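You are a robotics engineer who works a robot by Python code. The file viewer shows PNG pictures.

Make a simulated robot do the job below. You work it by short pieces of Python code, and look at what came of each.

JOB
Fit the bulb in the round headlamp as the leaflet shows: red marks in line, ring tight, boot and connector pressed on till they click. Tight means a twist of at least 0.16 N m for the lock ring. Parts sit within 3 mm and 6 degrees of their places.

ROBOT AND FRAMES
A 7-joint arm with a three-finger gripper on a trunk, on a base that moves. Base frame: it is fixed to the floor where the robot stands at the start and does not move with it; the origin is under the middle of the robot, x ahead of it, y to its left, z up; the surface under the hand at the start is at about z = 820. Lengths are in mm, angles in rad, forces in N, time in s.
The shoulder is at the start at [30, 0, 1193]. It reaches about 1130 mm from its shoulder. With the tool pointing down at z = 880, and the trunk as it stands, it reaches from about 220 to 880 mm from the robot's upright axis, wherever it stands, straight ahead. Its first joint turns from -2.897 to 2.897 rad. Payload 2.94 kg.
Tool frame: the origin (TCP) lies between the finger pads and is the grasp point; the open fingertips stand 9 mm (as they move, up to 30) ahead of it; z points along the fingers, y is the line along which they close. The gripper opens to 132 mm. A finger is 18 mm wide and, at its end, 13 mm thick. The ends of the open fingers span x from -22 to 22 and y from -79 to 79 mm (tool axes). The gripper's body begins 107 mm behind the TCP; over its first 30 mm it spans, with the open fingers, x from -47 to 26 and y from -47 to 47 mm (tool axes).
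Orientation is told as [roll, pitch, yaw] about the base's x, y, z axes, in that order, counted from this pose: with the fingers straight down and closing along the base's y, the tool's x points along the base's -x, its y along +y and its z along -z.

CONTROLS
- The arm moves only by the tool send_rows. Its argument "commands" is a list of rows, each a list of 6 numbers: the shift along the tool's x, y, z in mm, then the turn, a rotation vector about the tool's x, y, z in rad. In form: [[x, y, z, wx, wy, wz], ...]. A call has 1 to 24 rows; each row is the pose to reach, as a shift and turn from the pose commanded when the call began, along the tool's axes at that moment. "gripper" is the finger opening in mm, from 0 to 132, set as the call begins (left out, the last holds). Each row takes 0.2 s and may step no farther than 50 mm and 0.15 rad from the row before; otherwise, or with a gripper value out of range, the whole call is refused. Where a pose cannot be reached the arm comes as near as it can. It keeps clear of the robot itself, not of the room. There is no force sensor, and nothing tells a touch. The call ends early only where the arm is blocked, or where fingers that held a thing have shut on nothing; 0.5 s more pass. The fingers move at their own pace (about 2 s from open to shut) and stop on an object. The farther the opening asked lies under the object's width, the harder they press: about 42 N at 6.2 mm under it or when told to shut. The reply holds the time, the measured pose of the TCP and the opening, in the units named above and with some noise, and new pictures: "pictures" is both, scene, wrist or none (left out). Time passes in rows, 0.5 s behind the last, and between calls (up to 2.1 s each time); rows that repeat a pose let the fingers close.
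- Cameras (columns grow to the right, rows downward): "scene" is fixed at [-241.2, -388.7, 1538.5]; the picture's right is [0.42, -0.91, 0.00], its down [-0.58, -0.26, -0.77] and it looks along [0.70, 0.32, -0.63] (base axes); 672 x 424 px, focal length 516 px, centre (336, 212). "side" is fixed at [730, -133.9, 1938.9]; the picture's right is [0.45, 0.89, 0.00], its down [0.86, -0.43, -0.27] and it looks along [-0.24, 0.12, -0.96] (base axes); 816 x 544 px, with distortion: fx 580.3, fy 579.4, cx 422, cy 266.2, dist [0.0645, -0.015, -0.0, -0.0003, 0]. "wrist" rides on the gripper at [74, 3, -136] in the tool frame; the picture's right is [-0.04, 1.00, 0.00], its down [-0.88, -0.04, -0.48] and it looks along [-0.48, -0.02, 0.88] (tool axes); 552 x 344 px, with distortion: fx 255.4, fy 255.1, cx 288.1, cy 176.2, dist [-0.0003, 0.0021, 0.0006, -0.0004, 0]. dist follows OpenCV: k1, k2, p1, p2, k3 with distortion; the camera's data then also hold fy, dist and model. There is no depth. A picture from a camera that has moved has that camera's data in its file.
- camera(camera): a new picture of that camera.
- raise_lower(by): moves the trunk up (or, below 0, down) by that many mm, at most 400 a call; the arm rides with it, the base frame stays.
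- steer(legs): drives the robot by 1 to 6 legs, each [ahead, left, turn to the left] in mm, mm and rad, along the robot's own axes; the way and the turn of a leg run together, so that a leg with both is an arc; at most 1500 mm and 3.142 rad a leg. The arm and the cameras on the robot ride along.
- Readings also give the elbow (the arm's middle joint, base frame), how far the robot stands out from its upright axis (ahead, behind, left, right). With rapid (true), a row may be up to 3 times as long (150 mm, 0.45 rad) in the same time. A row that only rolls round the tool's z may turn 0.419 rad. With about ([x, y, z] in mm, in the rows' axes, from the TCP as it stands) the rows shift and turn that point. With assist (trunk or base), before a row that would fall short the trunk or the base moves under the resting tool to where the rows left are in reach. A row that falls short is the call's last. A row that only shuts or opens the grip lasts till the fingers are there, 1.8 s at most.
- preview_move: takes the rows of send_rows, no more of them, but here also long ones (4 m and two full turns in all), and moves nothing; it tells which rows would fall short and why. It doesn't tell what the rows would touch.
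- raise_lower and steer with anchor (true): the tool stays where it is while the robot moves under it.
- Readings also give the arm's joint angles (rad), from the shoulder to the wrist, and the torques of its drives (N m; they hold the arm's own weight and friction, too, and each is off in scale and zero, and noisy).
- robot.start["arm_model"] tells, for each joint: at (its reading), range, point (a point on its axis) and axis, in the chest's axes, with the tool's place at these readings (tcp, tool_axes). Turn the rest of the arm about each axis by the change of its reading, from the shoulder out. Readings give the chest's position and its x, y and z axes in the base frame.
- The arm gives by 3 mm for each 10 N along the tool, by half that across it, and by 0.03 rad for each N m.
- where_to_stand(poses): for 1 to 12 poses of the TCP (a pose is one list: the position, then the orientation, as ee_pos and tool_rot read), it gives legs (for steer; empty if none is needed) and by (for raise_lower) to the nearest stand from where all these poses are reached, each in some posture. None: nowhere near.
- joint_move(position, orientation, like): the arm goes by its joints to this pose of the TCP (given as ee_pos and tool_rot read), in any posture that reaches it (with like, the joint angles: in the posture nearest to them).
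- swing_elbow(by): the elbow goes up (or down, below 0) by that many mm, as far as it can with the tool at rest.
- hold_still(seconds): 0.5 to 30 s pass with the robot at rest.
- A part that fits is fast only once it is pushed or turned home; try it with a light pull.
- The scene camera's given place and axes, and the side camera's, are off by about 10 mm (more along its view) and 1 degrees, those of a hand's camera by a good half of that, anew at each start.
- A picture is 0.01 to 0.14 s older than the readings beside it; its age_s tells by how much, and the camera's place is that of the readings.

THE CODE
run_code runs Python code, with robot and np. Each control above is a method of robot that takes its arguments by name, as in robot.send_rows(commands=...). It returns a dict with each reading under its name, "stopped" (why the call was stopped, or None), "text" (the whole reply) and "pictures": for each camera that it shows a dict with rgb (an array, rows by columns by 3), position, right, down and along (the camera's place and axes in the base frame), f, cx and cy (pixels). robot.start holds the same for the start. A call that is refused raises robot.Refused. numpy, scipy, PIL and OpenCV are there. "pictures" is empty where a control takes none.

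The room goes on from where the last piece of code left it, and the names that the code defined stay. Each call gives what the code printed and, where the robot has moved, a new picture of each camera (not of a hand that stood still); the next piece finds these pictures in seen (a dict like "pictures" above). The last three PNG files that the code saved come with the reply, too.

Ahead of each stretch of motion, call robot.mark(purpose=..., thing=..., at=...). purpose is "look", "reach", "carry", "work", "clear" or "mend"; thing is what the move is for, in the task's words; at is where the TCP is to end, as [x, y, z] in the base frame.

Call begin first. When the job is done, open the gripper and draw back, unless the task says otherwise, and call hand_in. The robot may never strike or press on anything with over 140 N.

Request:
begin()

```text
The code runs in /workdir/runs/start0.
clock: 0.0
ee_pos: [494.6, -58.3, 1139.8]
tool_rot: [0.001, 0.002, 0.0]
width: 131.7
joint angles: [0.126, -0.03, 0.351, 1.866, 0.0, 0.951, -0.126]
joint torques: [-0.28, -13.96, -20.56, -13.5, -0.03, -0.15, -0.39]
elbow: [128.7, -11.1, 1615.6]
trunk travel left (down, up): [-257.0, 283.0]
robot x, y, heading: [-2.6, 0.6, 0.002]
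stands out: [550.0, 270.0, 270.0, 270.0]
chest position: [3.5, 0.9, 1192.1]
chest axes: [[1.0, 0.0, -0.0034], [0.0, 1.0, -0.0006], [0.0034, 0.0006, 1.0]]
at 0 s; pictures: scene, wrist, side
```

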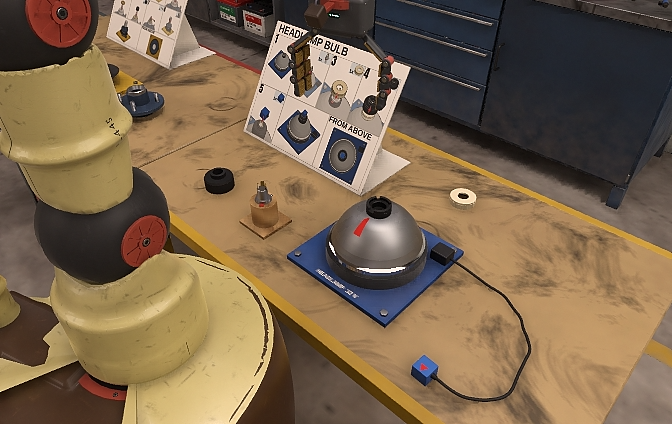

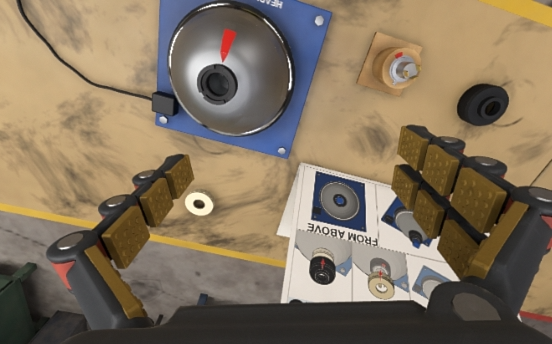

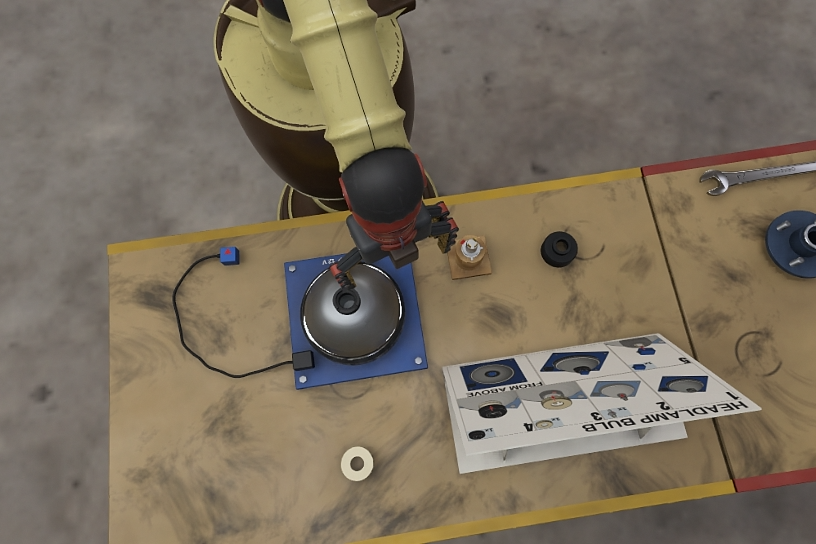

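```python
import cv2, os
from PIL import Image
S=robot.start
print(S.keys())
print(S['arm_model'])
for k,p in S['pictures'].items():
    print(k,{a:b for a,b in p.items() if a!='rgb'})
def crop(p,box,s,name):
    im=p['rgb'] if isinstance(p,dict) else p
    x0,y0,x1,y1=box
    c=cv2.resize(np.ascontiguousarray(im[y0:y1,x0:x1]),None,fx=s,fy=s,interpolation=cv2.INTER_CUBIC)
    Image.fromarray(np.clip(c,0,255).astype(np.uint8)).save(name)
P=S['pictures']
crop(P['scene'],(230,10,420,200),6,'a.png')
crop(P['side']['rgb'][::-1,::-1],(816-770,544-470,816-430,544-320),4,'b.png')
crop(P['wrist']['rgb'][::-1,::-1],(552-460,344-320,552-260,344-150),5,'c.png')
```

```text
dict_keys(['stopped', 'text', 'clock', 'ee_pos', 'tool_rot', 'width', 'joint angles', 'joint torques', 'elbow', 'trunk travel left (down, up)', 'robot x, y, heading', 'stands out', 'chest position', 'chest axes', 'pictures', 'arm_model'])
{'at': [0.12636, -0.03002, 0.35099, 1.86646, 0.00035, 0.9519, -0.12654], 'range': [[-2.86234, 2.86234], [-1.46608, 2.05949], [-0.45379, 1.65806], [0.03491, 2.56563], [-2.86234, 2.86234], [-2.00713, 2.00713], [-3.00197, 3.00197]], 'point': [[26.5, -0.6, -176.8], [25.9, -0.7, 1.2], [18.5, 0.1, 224.6], [126.9, -13.9, 424.1], [257.9, -30.5, 382.0], [485.6, -59.2, 220.5], [486.0, -59.2, 150.5]], 'axis': [[0.0034, 0.0006, -1.0], [0.126, 0.992, 0.001], [0.126, 0.992, 0.001], [0.126, 0.992, 0.001], [0.8113, -0.1024, -0.5755], [0.1261, 0.992, 0.0012], [0.0057, 0.0005, -1.0]], 'slides': [False, False, False, False, False, False, False], 'tcp': [487.1, -59.1, -47.5], 'tool_axes': [[-1.0, 0.0, -0.0057], [0.0, 1.0, 0.0005], [0.0057, 0.0005, -1.0]]}
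scene {'position': array([-241.2, -388.7, 1538.5]), 'right': array([ 0.4153, -0.9097,  0.    ]), 'down': array([-0.576 , -0.2629, -0.774 ]), 'along': array([ 0.7041,  0.3214, -0.6331]), 'f': 516.4, 'cx': 336.0, 'cy': 212.0, 'age_s': 0.108}
wrist {'position': array([ 421.8,  -54.9, 1275.8]), 'right': array([ 0.0431,  0.9991, -0.0016]), 'down': array([ 0.8785, -0.0371,  0.4764]), 'along': array([ 0.4758, -0.022 , -0.8793]), 'f': 255.4, 'cx': 288.1, 'cy': 176.2, 'fy': 255.1, 'dist': array([-0.0003,  0.0021,  0.0006, -0.0004,  0.    ]), 'model': 'radial', 'age_s': 0.106}
side {'position': array([ 730. , -133.9, 1938.9]), 'right': array([0.4497, 0.8932, 0.    ]), 'down': array([ 0.8597, -0.4329, -0.271 ]), 'along': array([-0.2421,  0.1219, -0.9626]), 'f': 580.3, 'cx': 422.0, 'cy': 266.2, 'fy': 579.4, 'dist': array([ 0.0645, -0.015 , -0.    , -0.0003,  0.    ]), 'model': 'radial', 'age_s': 0.092}
at 0 s; pictures: a.png, b.png, c.png
```

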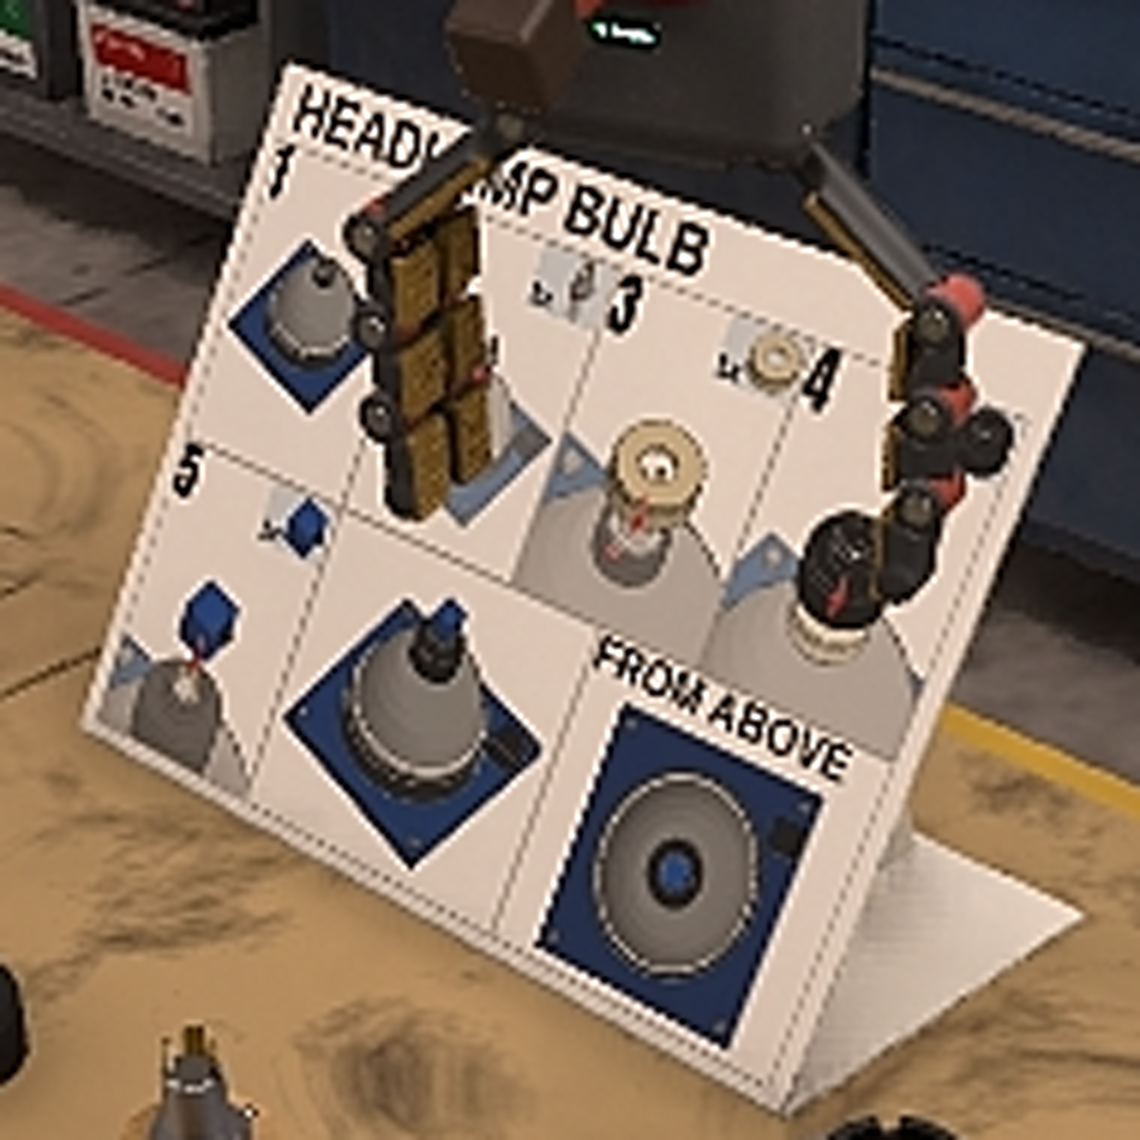

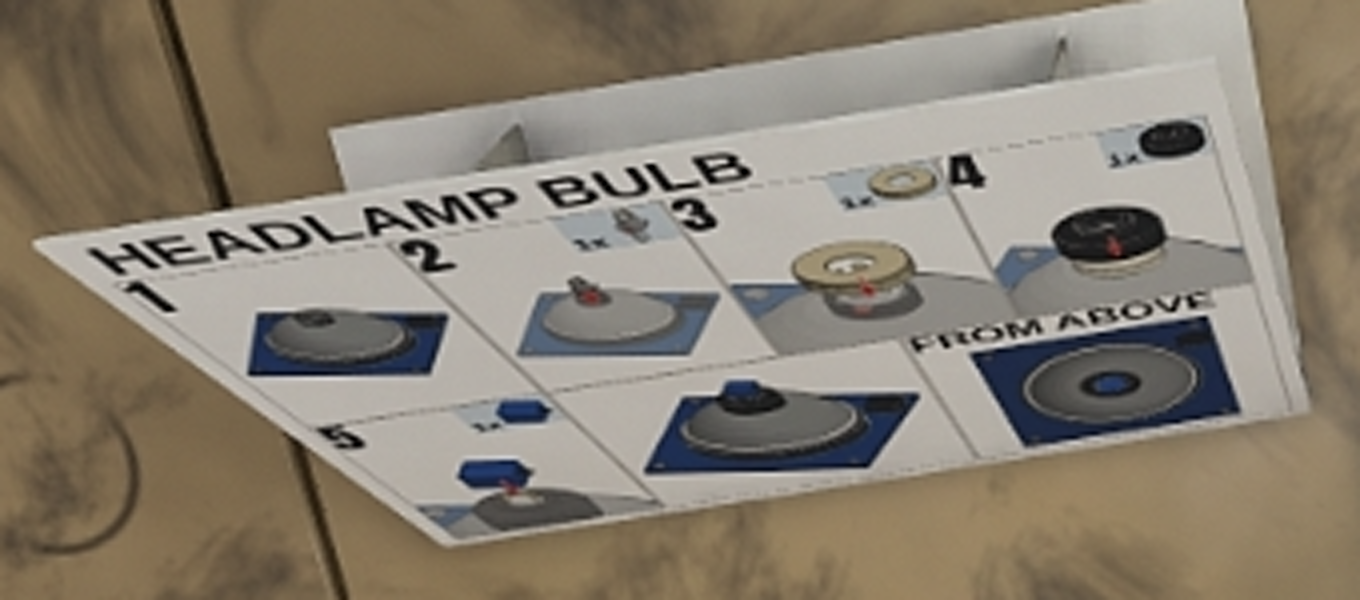

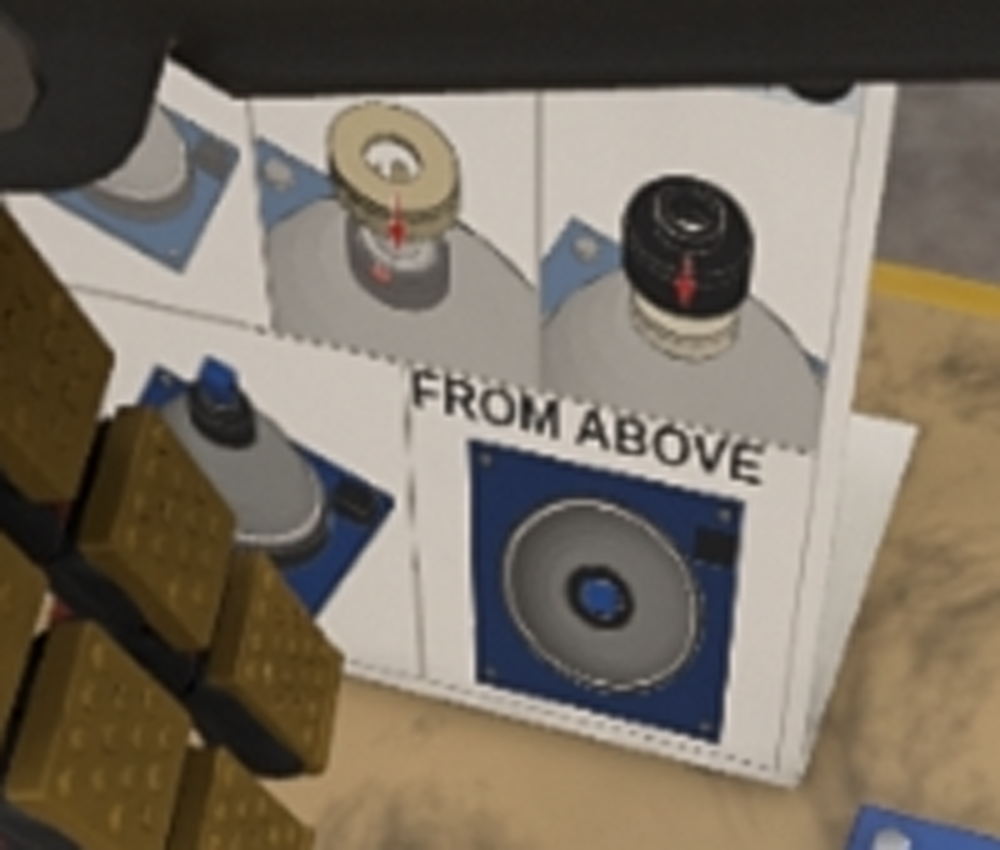

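```python
def avg(cam,n=6):
    ps=[robot.camera(camera=cam)['pictures'][cam] for i in range(n)]
    p=dict(ps[-1]); p['rgb']=np.mean([q['rgb'].astype(np.float32) for q in ps],0)
    for k in ['position','right','down','along']:
        p[k]=np.mean([q[k] for q in ps],0)
    return p
A0={c:avg(c,8) for c in ['scene','side','wrist']}
def tile(items,name,s=8):
    cs=[]
    for p,(cx,cy),r in items:
        im=p['rgb'] if isinstance(p,dict) else p
        im=cv2.copyMakeBorder(im.astype(np.float32),200,200,200,200,cv2.BORDER_CONSTANT)
        c=cv2.resize(np.ascontiguousarray(im[cy-r+200:cy+r+200,cx-r+200:cx+r+200]),(480,480),interpolation=cv2.INTER_CUBIC)
        cs.append(c)
    while len(cs)%3: cs.append(np.zeros_like(cs[0]))
    rows=[np.hstack(cs[i:i+3]) for i in range(0,len(cs),3)]
    Image.fromarray(np.clip(np.vstack(rows),0,255).astype(np.uint8)).save(name)
tile([(A0['scene'],(265,208),30),(A0['side'],(470,255),30),(A0['wrist'],(396,66),30),(A0['scene'],(374,212),30),(A0['side'],(346,300),30),(A0['wrist'],(218,75),30)],'a.png')
tile([(A0['scene'],(462,198),20),(A0['side'],(357,463),20),(A0['wrist'],(199,203),20),(A0['scene'],(219,181),20),(A0['side'],(559,249),24),(A0['wrist'],(483,104),30)],'b.png')
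tile([(A0['scene'],(426,371),20),(A0['side'],(229,256),20),(A0['wrist'],(228,70),80)],'c.png')
r=robot.camera(camera='scene'); print(r['text'])
```

```text
taken
at 0 s; pictures: a.png, b.png, c.png
```

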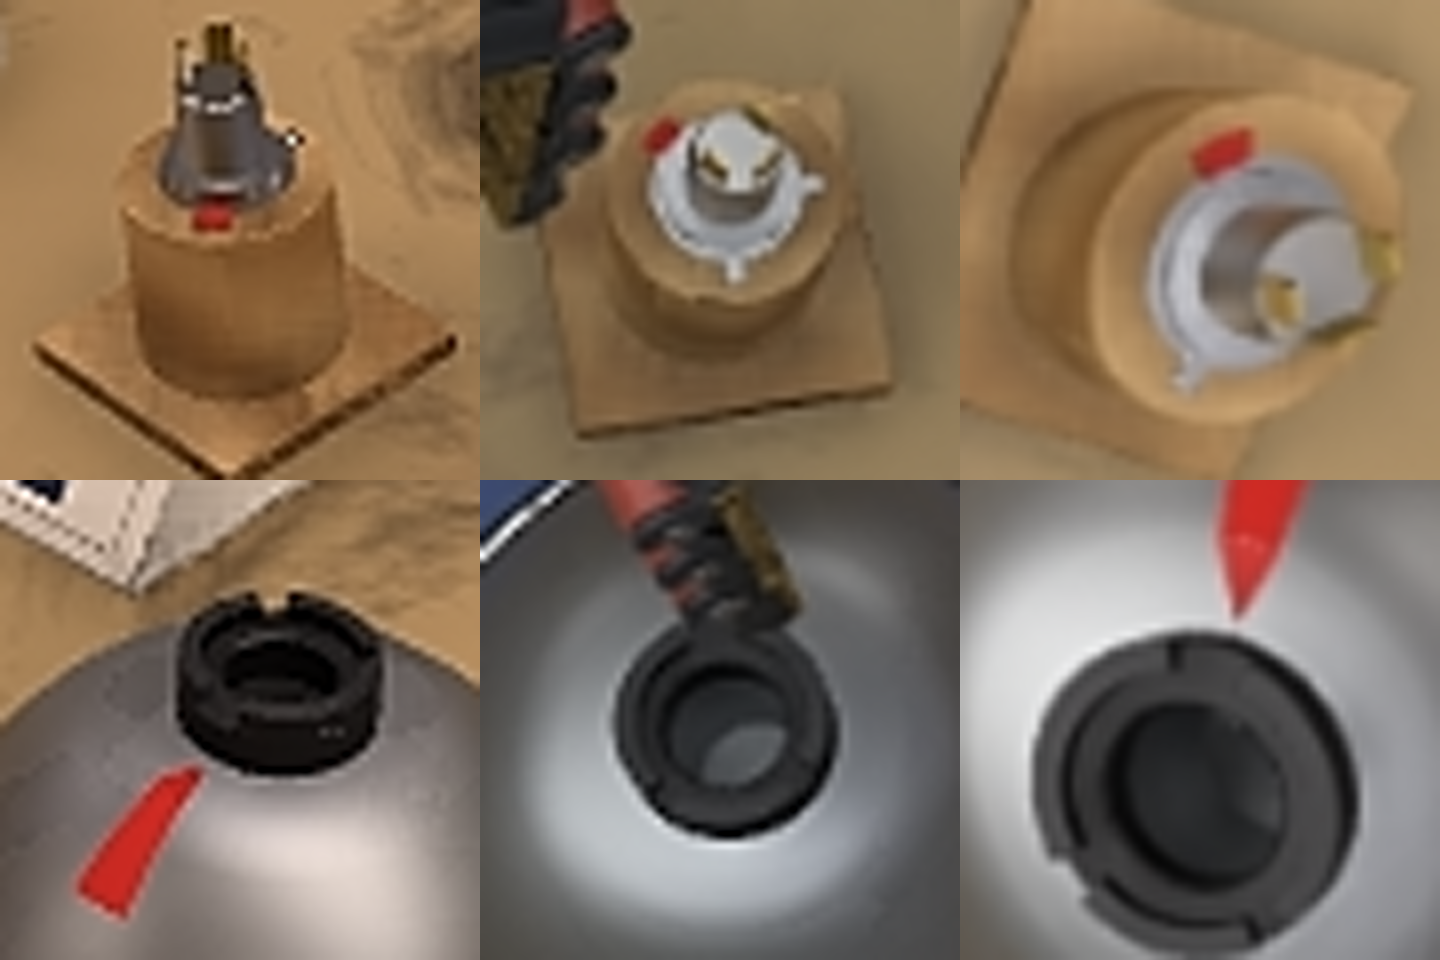

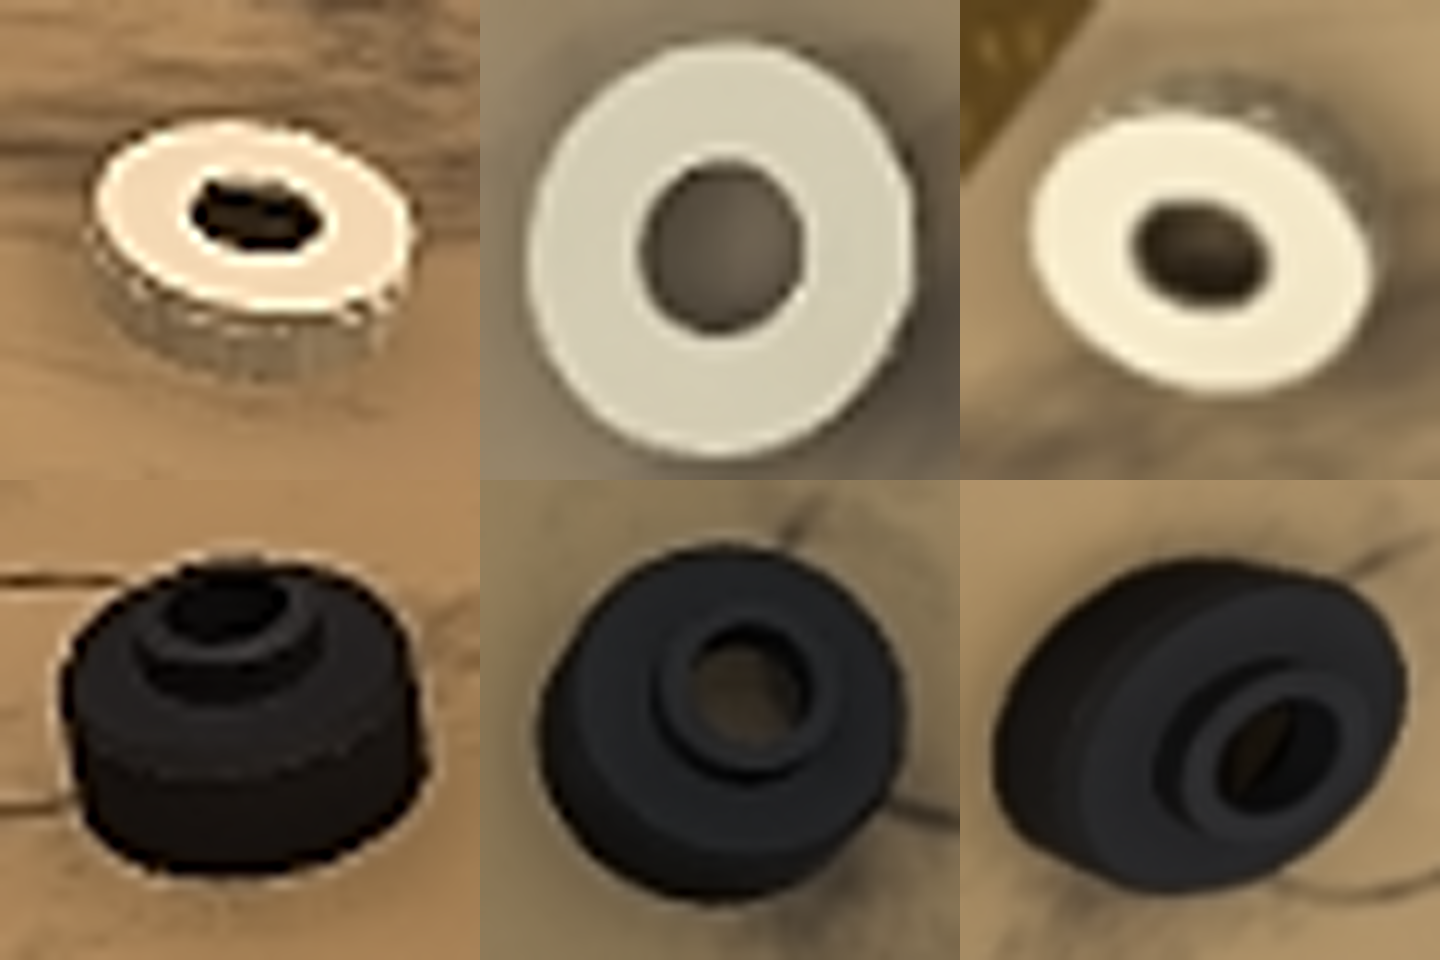

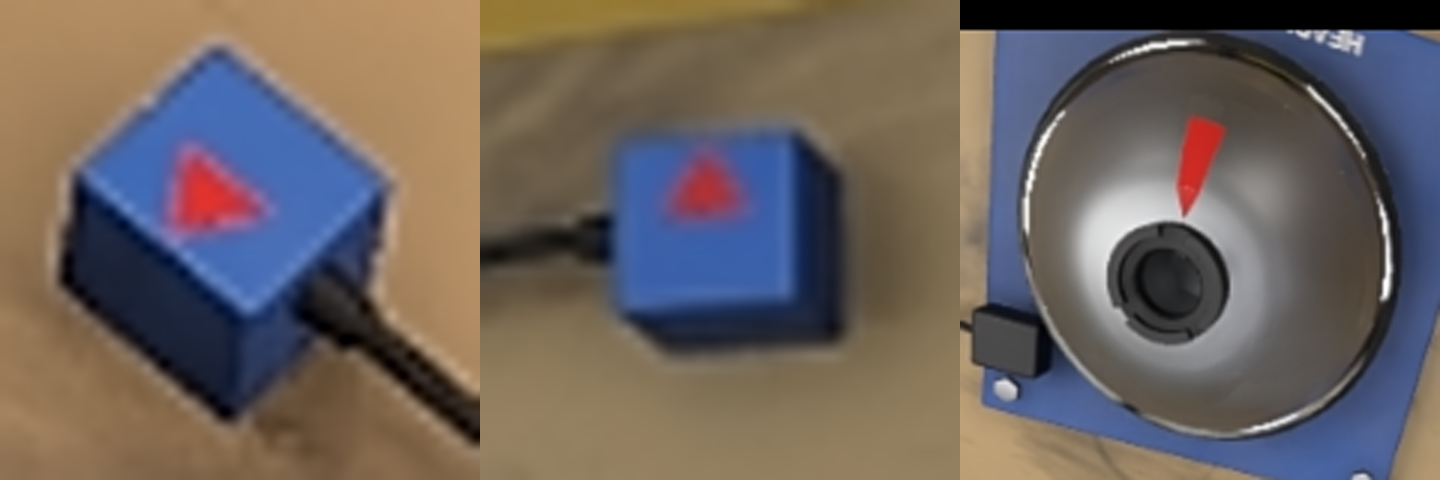

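```python
from scipy.spatial.transform import Rotation as Rot
from scipy.optimize import least_squares
def KD(p):
    K=np.array([[p['f'],0,p['cx']],[0,p.get('fy',p['f']),p['cy']],[0,0,1.]])
    return K,np.array(p.get('dist',np.zeros(5)),float)
def RC(p):
    R=np.array([p['right'],p['down'],p['along']],float)
    u,s,vt=np.linalg.svd(R); return u@vt
# pixel convention: continuous coords, pixel i spans [i,i+1)
def proj(p,X):
    X=np.atleast_2d(np.array(X,float)); K,D=KD(p)
    Xc=(X-p['position'])@RC(p).T
    x=Xc[:,0]/Xc[:,2]; y=Xc[:,1]/Xc[:,2]; r2=x*x+y*y
    k=1+D[0]*r2+D[1]*r2**2+D[4]*r2**3
    xd=x*k+2*D[2]*x*y+D[3]*(r2+2*x*x); yd=y*k+D[2]*(r2+2*y*y)+2*D[3]*x*y
    return np.stack([K[0,0]*xd+K[0,2],K[1,1]*yd+K[1,2]],1)
def ray(p,uv):
    K,D=KD(p)
    n=cv2.undistortPoints(np.array([[uv]],float),K,D)[0,0]
    d=RC(p).T@np.array([n[0],n[1],1.]); return d/np.linalg.norm(d)
def onz(p,uv,z):
    d=ray(p,uv); return p['position']+d*(z-p['position'][2])/d[2]
def tri(obs):
    A=np.zeros((3,3));b=np.zeros(3)
    for p,uv in obs:
        d=ray(p,uv);M=np.eye(3)-np.outer(d,d);A+=M;b+=M@p['position']
    X=np.linalg.solve(A,b)
    return X,[np.round(proj(p,X)[0]-uv,1) for p,uv in obs]
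sc,sd,wr=A0['scene'],A0['side'],A0['wrist']
def t2p(c,r,xy,col=0,row=0): 
    return (c[0]-r+(xy[0]%480)*2*r/480, c[1]-r+(xy[1]%480)*2*r/480)
np.set_printoptions(suppress=True,precision=2,linewidth=150)
print('ring',tri([(sc,t2p((462,198),20,(256,215))),(sd,t2p((357,463),20,(722,249))),(wr,t2p((199,203),20,(1201,253)))]))
print('boot',tri([(sc,t2p((219,181),20,(230,612))),(sd,t2p((559,249),24,(750,686))),(wr,t2p((483,104),30,(1279,755)))]))
print('neck',tri([(sc,t2p((374,212),30,(281,656))),(sd,t2p((346,300),30,(722,724))),(wr,t2p((218,75),30,(1187,800)))]))
print('tab',tri([(sc,t2p((265,208),30,(213,215))),(sd,t2p((470,255),30,(661,135))),(wr,t2p((396,66),30,(1223,155)))]))
print('conn',tri([(sc,t2p((426,371),20,(232,180))),(sd,t2p((229,256),20,(707,220)))]))
def gridcrop(p,box,s,name=None,step=10,gam=1.0,over=None):
    im=p['rgb'] if isinstance(p,dict) else p
    x0,y0,x1,y1=box
    im=cv2.copyMakeBorder(im.astype(np.float32),200,200,200,200,cv2.BORDER_CONSTANT)
    c=cv2.resize(np.ascontiguousarray(im[y0+200:y1+200,x0+200:x1+200]),None,fx=s,fy=s,interpolation=cv2.INTER_CUBIC)
    c=(255*(np.clip(c,0,255)/255)**gam).astype(np.uint8).copy()
    if step:
      for x in range((x0//step+1)*step,x1,step):
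        cv2.putText(c,str(x),((x-x0)*s-12,12),0,0.4,(0,255,255),1)
        for y in range((y0//step+1)*step,y1,step):
            cv2.drawMarker(c,((x-x0)*s,(y-y0)*s),(0,255,255),0,5,1)
      for y in range((y0//step+1)*step,y1,step):
        cv2.putText(c,str(y),(0,(y-y0)*s+4),0,0.4,(0,255,255),1)
    if over is not None:
        for pts,col in over:
            q=((np.array(pts)-[x0,y0])*s-0.5)
            if len(q)==1: cv2.drawMarker(c,tuple(int(round(v)) for v in q[0]),col,1,9,1)
            else: cv2.polylines(c,[np.round(q*16).astype(np.int32)],False,col,1,cv2.LINE_AA,4)
    if name: Image.fromarray(c).save(name)
    return c
gridcrop(sc,(230,170,480,340),6,'a.png');gridcrop(sd,(275,225,505,400),6,'b.png');gridcrop(wr,(145,0,435,175),5,'c.png');
```

```text
ring (array([ 729.52, -263.72,  819.99]), [array([-0.5,  0.4]), array([0.8, 0. ]), array([-1.1,  0.3])])
boot (array([540.  , 269.57, 854.27]), [array([-0.8, -0.4]), array([ 0.5, -1.9]), array([-4.1,  1.7])])
neck (array([ 473.13, -150.52,  942.07]), [array([0. , 1.3]), array([ 1.5, -2.1]), array([-2.3,  3.3])])
tab (array([452.06,  96.09, 876.72]), [array([-0. ,  0.1]), array([ 1.1, -1.9]), array([-3.1,  1.8])])
conn (array([ 255.41, -322.25,  829.95]), [array([2.5, 0.3]), array([ 1.7, -1.2])])
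at 0 s; pictures: a.png, b.png, c.png
```

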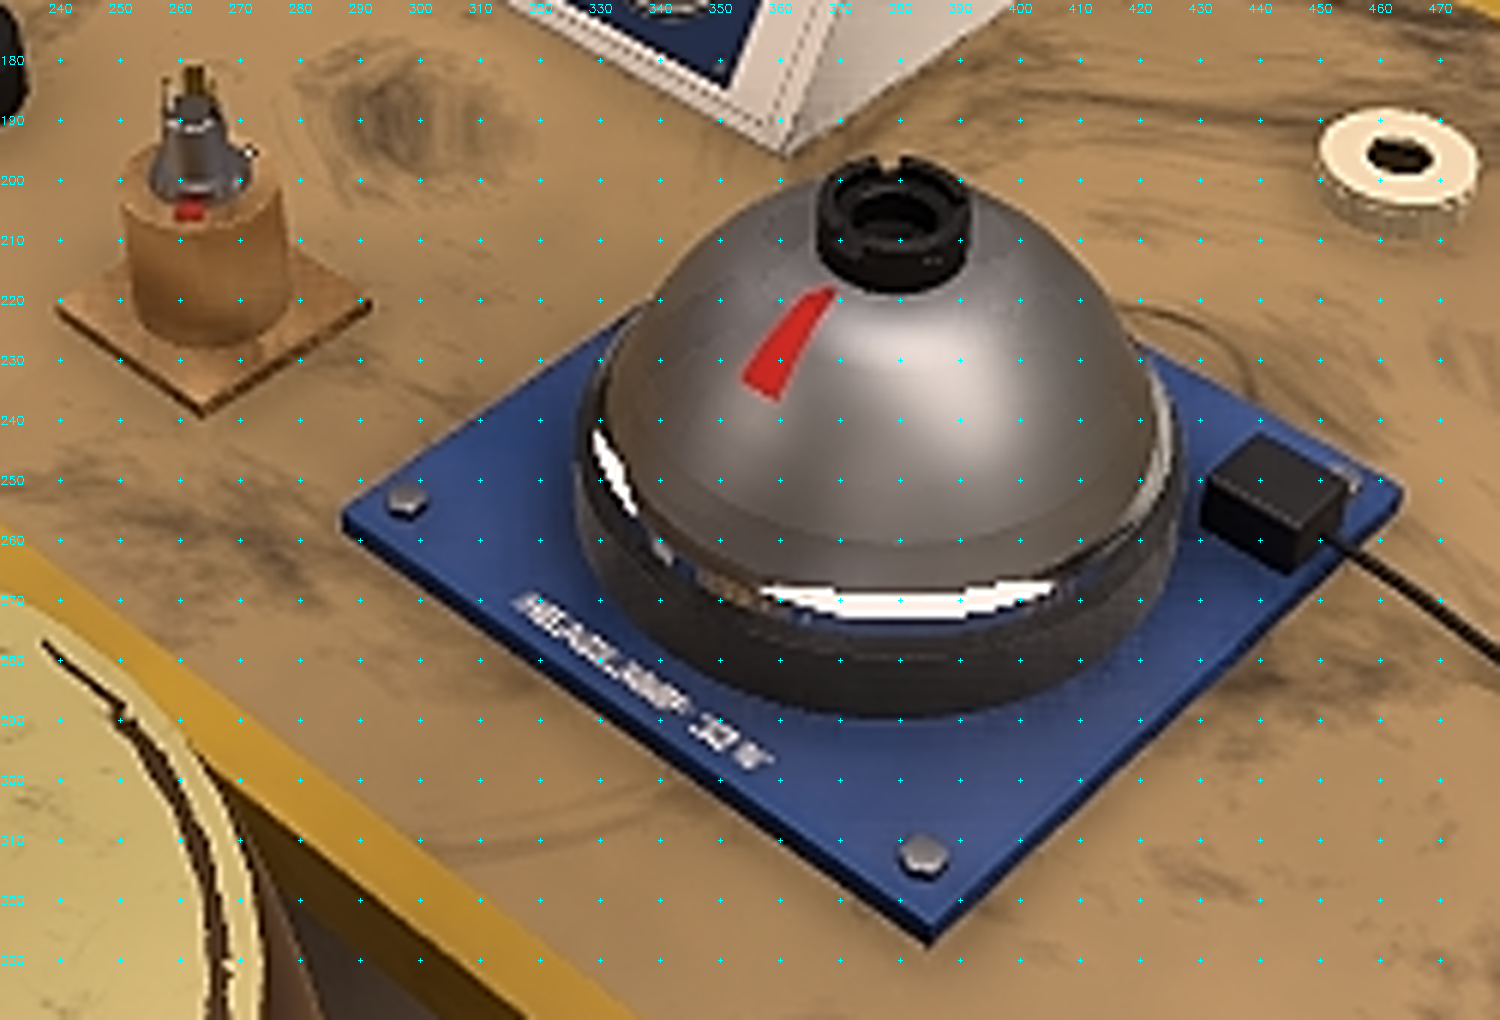

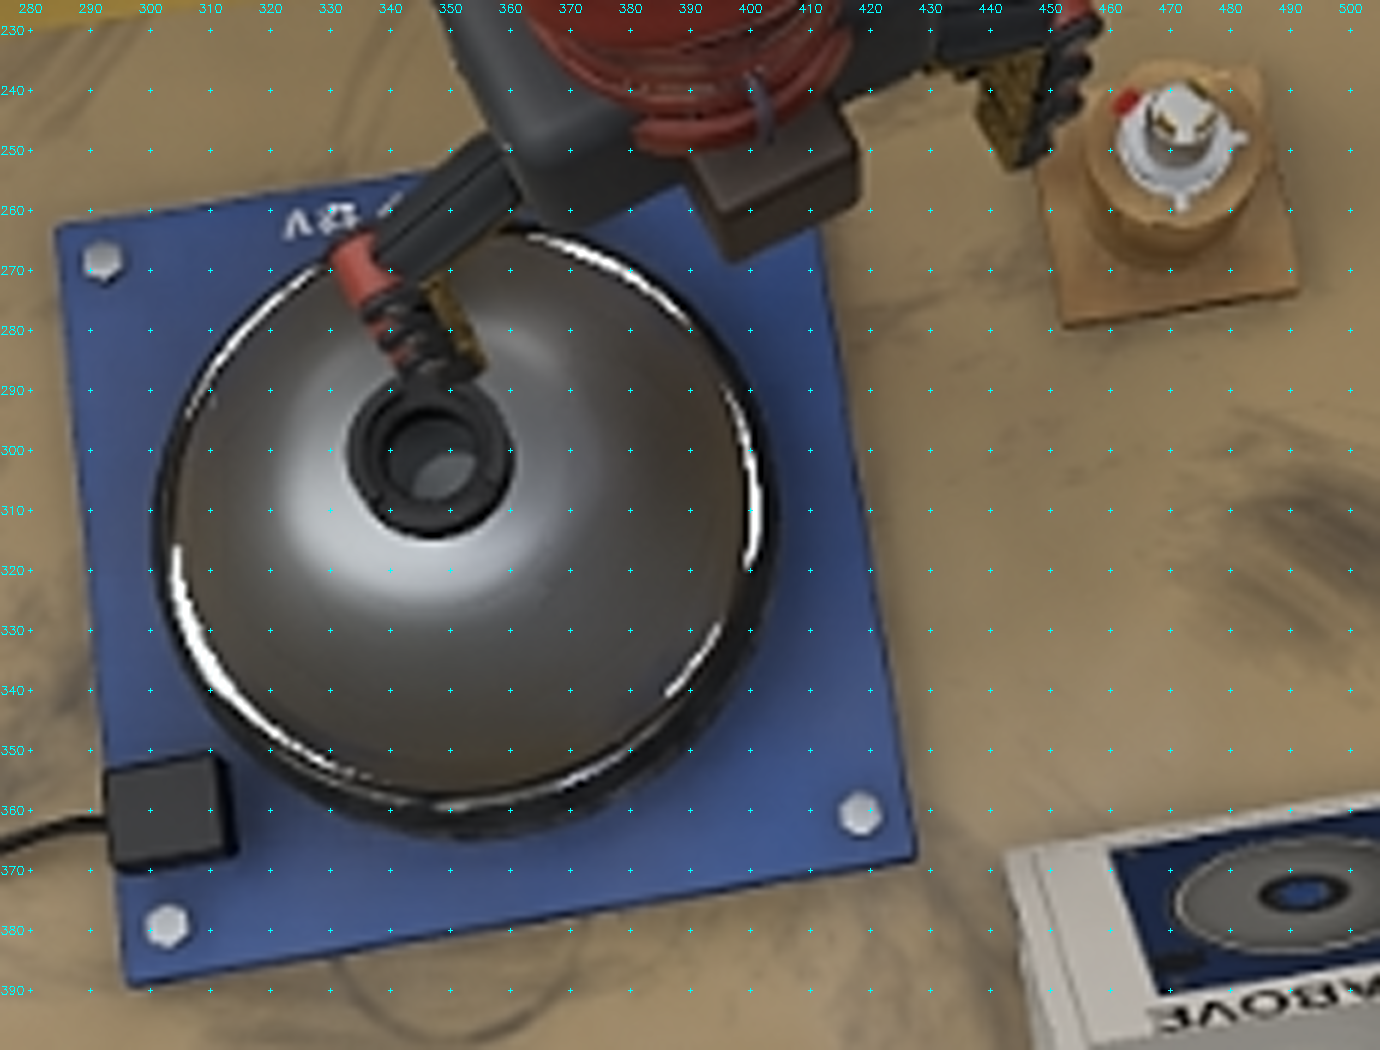

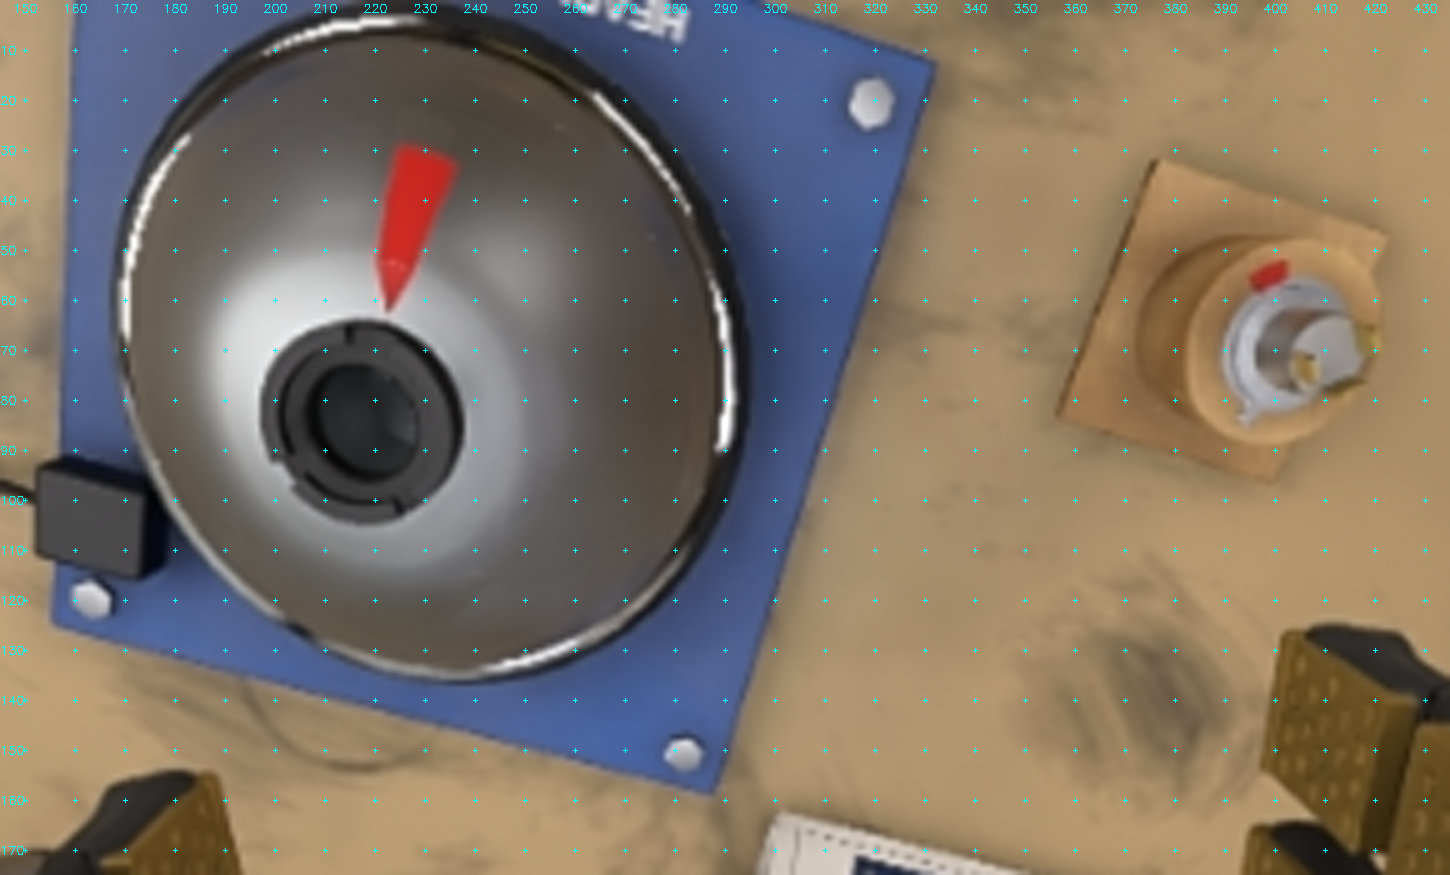

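```python
R0=np.diag([-1.,1,-1])
def Rtool(rpy): return Rot.from_euler('xyz',rpy).as_matrix()@R0
def rpy_of(R): return Rot.from_matrix(R@R0.T).as_euler('xyz')
r=robot.camera(camera='wrist'); print(r.keys()); print({k:v for k,v in r.items() if k not in('pictures',)})
for i in range(4):
    p=robot.camera(camera='wrist')['pictures']['wrist']; print(p['position'],p['right'].round(4).tolist(),p['along'].round(4).tolist())
Rt=Rtool(S['tool_rot']); p=S['pictures']['wrist']
print(Rt.T@(p['position']-S['ee_pos']), (RC(p)@Rt).round(4).tolist())
VIEWS={'sc':('scene',sc),'sd':('side',sd),'w0':('wrist',wr)}
OBS={
'sc':dict(A=(287.2,255.5),B=(385.3,324.3),C=(463.8,251.2),bA=(297.8,252.8),bB=(384,312.2),s1=(239.2,220.8),s2=(263.8,237.8),s3=(292,219.7),rt=(369.3,217.8),rl=(353.3,233.5),rr=(359.7,237),
   ring=t2p((462,198),20,(256,215)),boot=t2p((219,181),20,(230,612)),tab=t2p((265,208),30,(213,213)),conn=t2p((426,371),20,(232,180))),
'sd':dict(B=(284,263.2),C=(296.2,389.3),D=(427.8,367.8),bB=(292,268.2),bC=(302.7,379.3),bD=(418.3,360.5),s3=(452.2,279.3),s4=(491.7,273.2),s1=(484.7,236.2),
   ring=t2p((357,463),20,(722,249)),boot=t2p((559,249),24,(750,686)),tab=t2p((470,255),30,(661,135)),conn=t2p((229,256),20,(707,220))),
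'w0':dict(A=(332.2,12.6),C=(155,124.6),D=(288,159.2),bA=(319.4,20.8),bC=(163.2,119.8),bD=(281.8,150.8),s1=(422.6,47),s2=(376.6,31.8),s3=(357,83),s4=(399.6,96.8),rt=(222.6,62.8),rl=(236.6,32.6),rr=(224.6,28.4),
   ring=t2p((199,203),20,(1201,253)),boot=t2p((483,104),30,(1279,755)),tab=t2p((396,66),30,(1223,155)))}
def corr(p,c):
    q=dict(p); R=RC(p)
    q['position']=p['position']+R.T@c[:3]
    R2=Rot.from_rotvec(c[3:6]).as_matrix().T@R
    q['right'],q['down'],q['along']=R2; return q
CAL={k:np.zeros(6) for k in['scene','side','wrist']}
def BA(verbose=True):
    global CAL,LM,VC,VOFF
    names=sorted({n for v in OBS for n in OBS[v] if sum(n in OBS[w] for w in OBS)>1})
    X0=[tri([(corr(VIEWS[v][1],CAL[VIEWS[v][0]]),OBS[v][n]) for v in OBS if n in OBS[v]])[0] for n in names]
    wv=[v for v in OBS if VIEWS[v][0]=='wrist']
    def unpack(x):
        c={'scene':x[0:6],'side':x[6:12],'wrist':x[12:18]}
        vo={v:x[18+6*i:24+6*i] for i,v in enumerate(wv)}
        L=dict(zip(names,x[18+6*len(wv):].reshape(-1,3)))
        V={}
        for v in OBS:
            q=corr(VIEWS[v][1],c[VIEWS[v][0]])
            if v in vo: q=corr(q,vo[v])
            V[v]=q
        return c,vo,L,V
    def f(x):
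        c,vo,L,V=unpack(x); r=[]
        for v in OBS:
            ns=[n for n in OBS[v] if n in L]
            r+=list(((proj(V[v],[L[n] for n in ns])-np.array([OBS[v][n] for n in ns]))/0.4).ravel())
        for k in['scene','side']: r+=list(c[k]/np.array([7,7,12,.012,.012,.012]))
        r+=list(c['wrist']/np.array([3.5,3.5,6,.007,.007,.007]))
        for v in vo: r+=list(vo[v]/np.array([.4,.4,.4,.0015,.0015,.0015]))
        for grp in (['A','B','C','D'],['bA','bB','bC','bD'],['s1','s2','s3','s4']):
            z=np.array([L[n][2] for n in grp]); r+=list((z-z.mean())/0.2)
            a,b,c_,d=[L[n][:2] for n in grp]
            r+=list((a+c_-b-d)/0.3); r.append((np.linalg.norm(a-c_)-np.linalg.norm(b-d))/0.3)
        return np.array(r)
    x0=np.concatenate([CAL['scene'],CAL['side'],CAL['wrist'],np.zeros(6*len(wv)),np.ravel(X0)])
    s=least_squares(f,x0,x_scale='jac',loss='soft_l1',f_scale=2)
    CAL,VOFF,LM,VC=unpack(s.x)
    sig=np.sqrt(np.diag(np.linalg.inv(s.jac.T@s.jac)))
    if verbose:
        print('cost',s.cost,len(s.fun)-len(x0))
        for i,k in enumerate(CAL): print(k,CAL[k][:3],np.degrees(CAL[k][3:]),'+-',sig[6*i:6*i+3],np.degrees(sig[6*i+3:6*i+6]))
        sg=sig[18+6*len(wv):].reshape(-1,3)
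        for i,n in enumerate(names): print(n,LM[n],sg[i].round(1),' '.join(v+str((proj(VC[v],LM[n])[0]-OBS[v][n]).round(1)) for v in OBS if n in OBS[v]))
BA()
```

```text
dict_keys(['stopped', 'text', 'taken', 'pictures'])
{'stopped': None, 'text': 'taken', 'taken': ''}
[ 421.8  -54.9 1275.8] [0.0431, 0.9991, -0.0016] [0.4758, -0.022, -0.8793]
[ 421.8  -54.9 1275.8] [0.0431, 0.9991, -0.0016] [0.4758, -0.022, -0.8793]
[ 421.8  -54.9 1275.8] [0.0431, 0.9991, -0.0016] [0.4758, -0.022, -0.8793]
[ 421.8  -54.9 1275.8] [0.0431, 0.9991, -0.0016] [0.4758, -0.022, -0.8793]
[  73.07    3.54 -135.85] [[-0.0431, 0.9991, 0.0026], [-0.8775, -0.0366, -0.4781], [-0.4776, -0.0228, 0.8783]]
cost 8.741929515061116 52
scene [ 1.55  1.94 -0.56] [ 0.01 -0.43 -0.25] +- [4.61 5.34 8.5 ] [0.26 0.26 0.24]
side [-0.93 -3.15  1.2 ] [0.34 0.25 0.33] +- [5.29 6.09 8.35] [0.34 0.28 0.29]
wrist [0.39 0.93 0.7 ] [ 0.49 -0.11  0.04] +- [3.12 3.18 5.12] [0.32 0.24 0.27]
A [388.03  12.2  819.91] [4.4 3.8 8. ] sc[-0.2 -0.2] w0[-0.  0.]
B [ 309.88 -226.46  819.93] [4.4 4.  8. ] sc[0.1 0. ] sd[ 0.1 -0.1]
C [ 547.77 -304.36  819.93] [5.  4.5 8. ] sc[0.2 0.1] sd[-0.2 -0.1] w0[0.3 0.3]
D [625.96 -65.69 819.95] [5.4 3.9 8. ] sd[0.1 0. ] w0[-0.3 -0.4]
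bA [397.95  -7.43 825.83] [4.4 3.7 7.9] sc[0.1 0.1] w0[ 0.1 -0.1]
bB [ 329.21 -216.17  825.84] [4.3 3.9 7.9] sc[ 0. -0.] sd[0.1 0.1]
bC [ 537.54 -284.74  825.82] [4.9 4.4 7.9] sd[ 0.1 -0.2] w0[-0.2  0. ]
bD [606.24 -76.01 825.83] [5.2 3.8 7.9] sd[0.1 0.1] w0[ 0. -0.]
boot [536.3  276.64 850.42] [5.2 5.8 8. ] sc[-0.3 -0.1] sd[-0.  -0.2] w0[-0.2  0.1]
conn [ 248.53 -315.97  834.31] [4.6 4.4 7.9] sc[-0. -0.] sd[-0.  0.]
ring [ 720.06 -258.12  825.31] [6.1 4.6 8.3] sc[-0.2 -0.1] sd[-0.1  0.1] w0[-0.  -0.1]
rl [ 410.8  -119.72  908.9 ] [4.2 3.5 7.1] sc[-0.1  0. ] w0[-0.1  0. ]
rr [ 405.73 -134.01  909.76] [4.1 3.5 7.1] sc[-0.4  0.1] w0[-0.2  0.1]
rt [ 443.22 -137.99  928.39] [4.2 3.5 7. ] sc[ 0.3 -0.1] w0[ 0.1 -0.1]
s1 [441.3  159.59 816.35] [4.7 4.7 8.2] sc[ 0.3 -0. ] sd[-0.2 -0.1] w0[0.2 0.2]
s2 [416.19  83.22 816.36] [4.5 4.1 8.2] sc[0.  0.1] w0[ 0.1 -0.1]
s3 [491.9   58.3  816.37] [4.7 4.1 8.2] sc[-0.1  0.1] sd[ 0.1 -0.1] w0[-0.2  0.3]
s4 [517.08 134.64 816.37] [4.9 4.6 8.2] sd[0.1 0.1] w0[ 0.  -0.3]
tab [447.76 100.58 875.8 ] [4.5 4.2 7.5] sc[0.3 0.1] sd[-0.1  0.2] w0[ 0.3 -0.1]
at 0 s; pictures: none, as the robot has not moved
```

```python
def circ(c,r,z,a0=0,a1=360,n=60):
    a=np.radians(np.linspace(a0,a1,n)); return np.stack([c[0]+r*np.cos(a),c[1]+r*np.sin(a),np.full(n,z)],1)
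G,Rd,Bl,Ye,Mg=(0,255,0),(255,0,0),(0,160,255),(255,255,0),(255,0,255)
def views_over(views,X,rmm,shapes,name=None,size=500,gam=1.0,ncol=3):
    cs=[]
    for p in views:
        uv=proj(p,X)[0]; d=(np.array(X)-p['position'])@RC(p)[2]; r=int(np.ceil(rmm*p['f']/d))
        x0,y0=int(uv[0])-r,int(uv[1])-r
        s=max(1,int(np.ceil(size/(2*r))))
        c=gridcrop(p,(x0,y0,x0+2*r,y0+2*r),s,None,0,gam,[(proj(p,a),b) for a,b in shapes])
        c=cv2.resize(c,(size,size),interpolation=cv2.INTER_AREA)
        cv2.putText(c,f'{x0},{y0} x{size/(2*r):.3f}',(2,14),0,0.45,(0,255,255),1); cs.append(c)
    while len(cs)%ncol: cs.append(np.zeros_like(cs[0]))
    im=np.vstack([np.hstack(cs[i:i+ncol]) for i in range(0,len(cs),ncol)])
    if name: Image.fromarray(im).save(name)
    return im
bc=np.mean([LM[k] for k in['s1','s2','s3','s4']],0); lc=np.mean([LM[k] for k in 'ABCD'],0)
V3=[VC['sc'],VC['sd'],VC['w0']]
sh=[(circ(bc,29,873),G),(circ(bc,17.5,876),Rd),(circ(bc,10.5,902),Mg),(circ(bc,10.5,878),Mg)]
a=views_over(V3,[bc[0],bc[1],885],42,sh); b=views_over(V3,[bc[0],bc[1],885],42,[])
Image.fromarray(np.vstack([a,b])).save('a.png')
sh=[(circ(lc,24,945),G),(circ(lc,18.5,945),Rd),(circ(lc,14,940),Mg)]
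a=views_over(V3,[lc[0],lc[1],940],35,sh,gam=0.6); b=views_over(V3,[lc[0],lc[1],940],35,[],gam=0.6)
Image.fromarray(np.vstack([a,b])).save('b.png')
a=views_over([VC['sc'],VC['sd']],np.array(S['ee_pos'])+[0,0,50],125,[([S['ee_pos']],G)]+[(np.array(S['ee_pos'])+np.array([[-x,y,-9],[x,y,-9],[x,y*79/66,-9],[-x,y*79/66,-9],[-x,y,-9]]),G) for x,y in[(22,66),(9,-66)]],'c.png',size=750,ncol=2,gam=0.7)
```

```text
at 0 s; pictures: a.png, b.png, c.png
```

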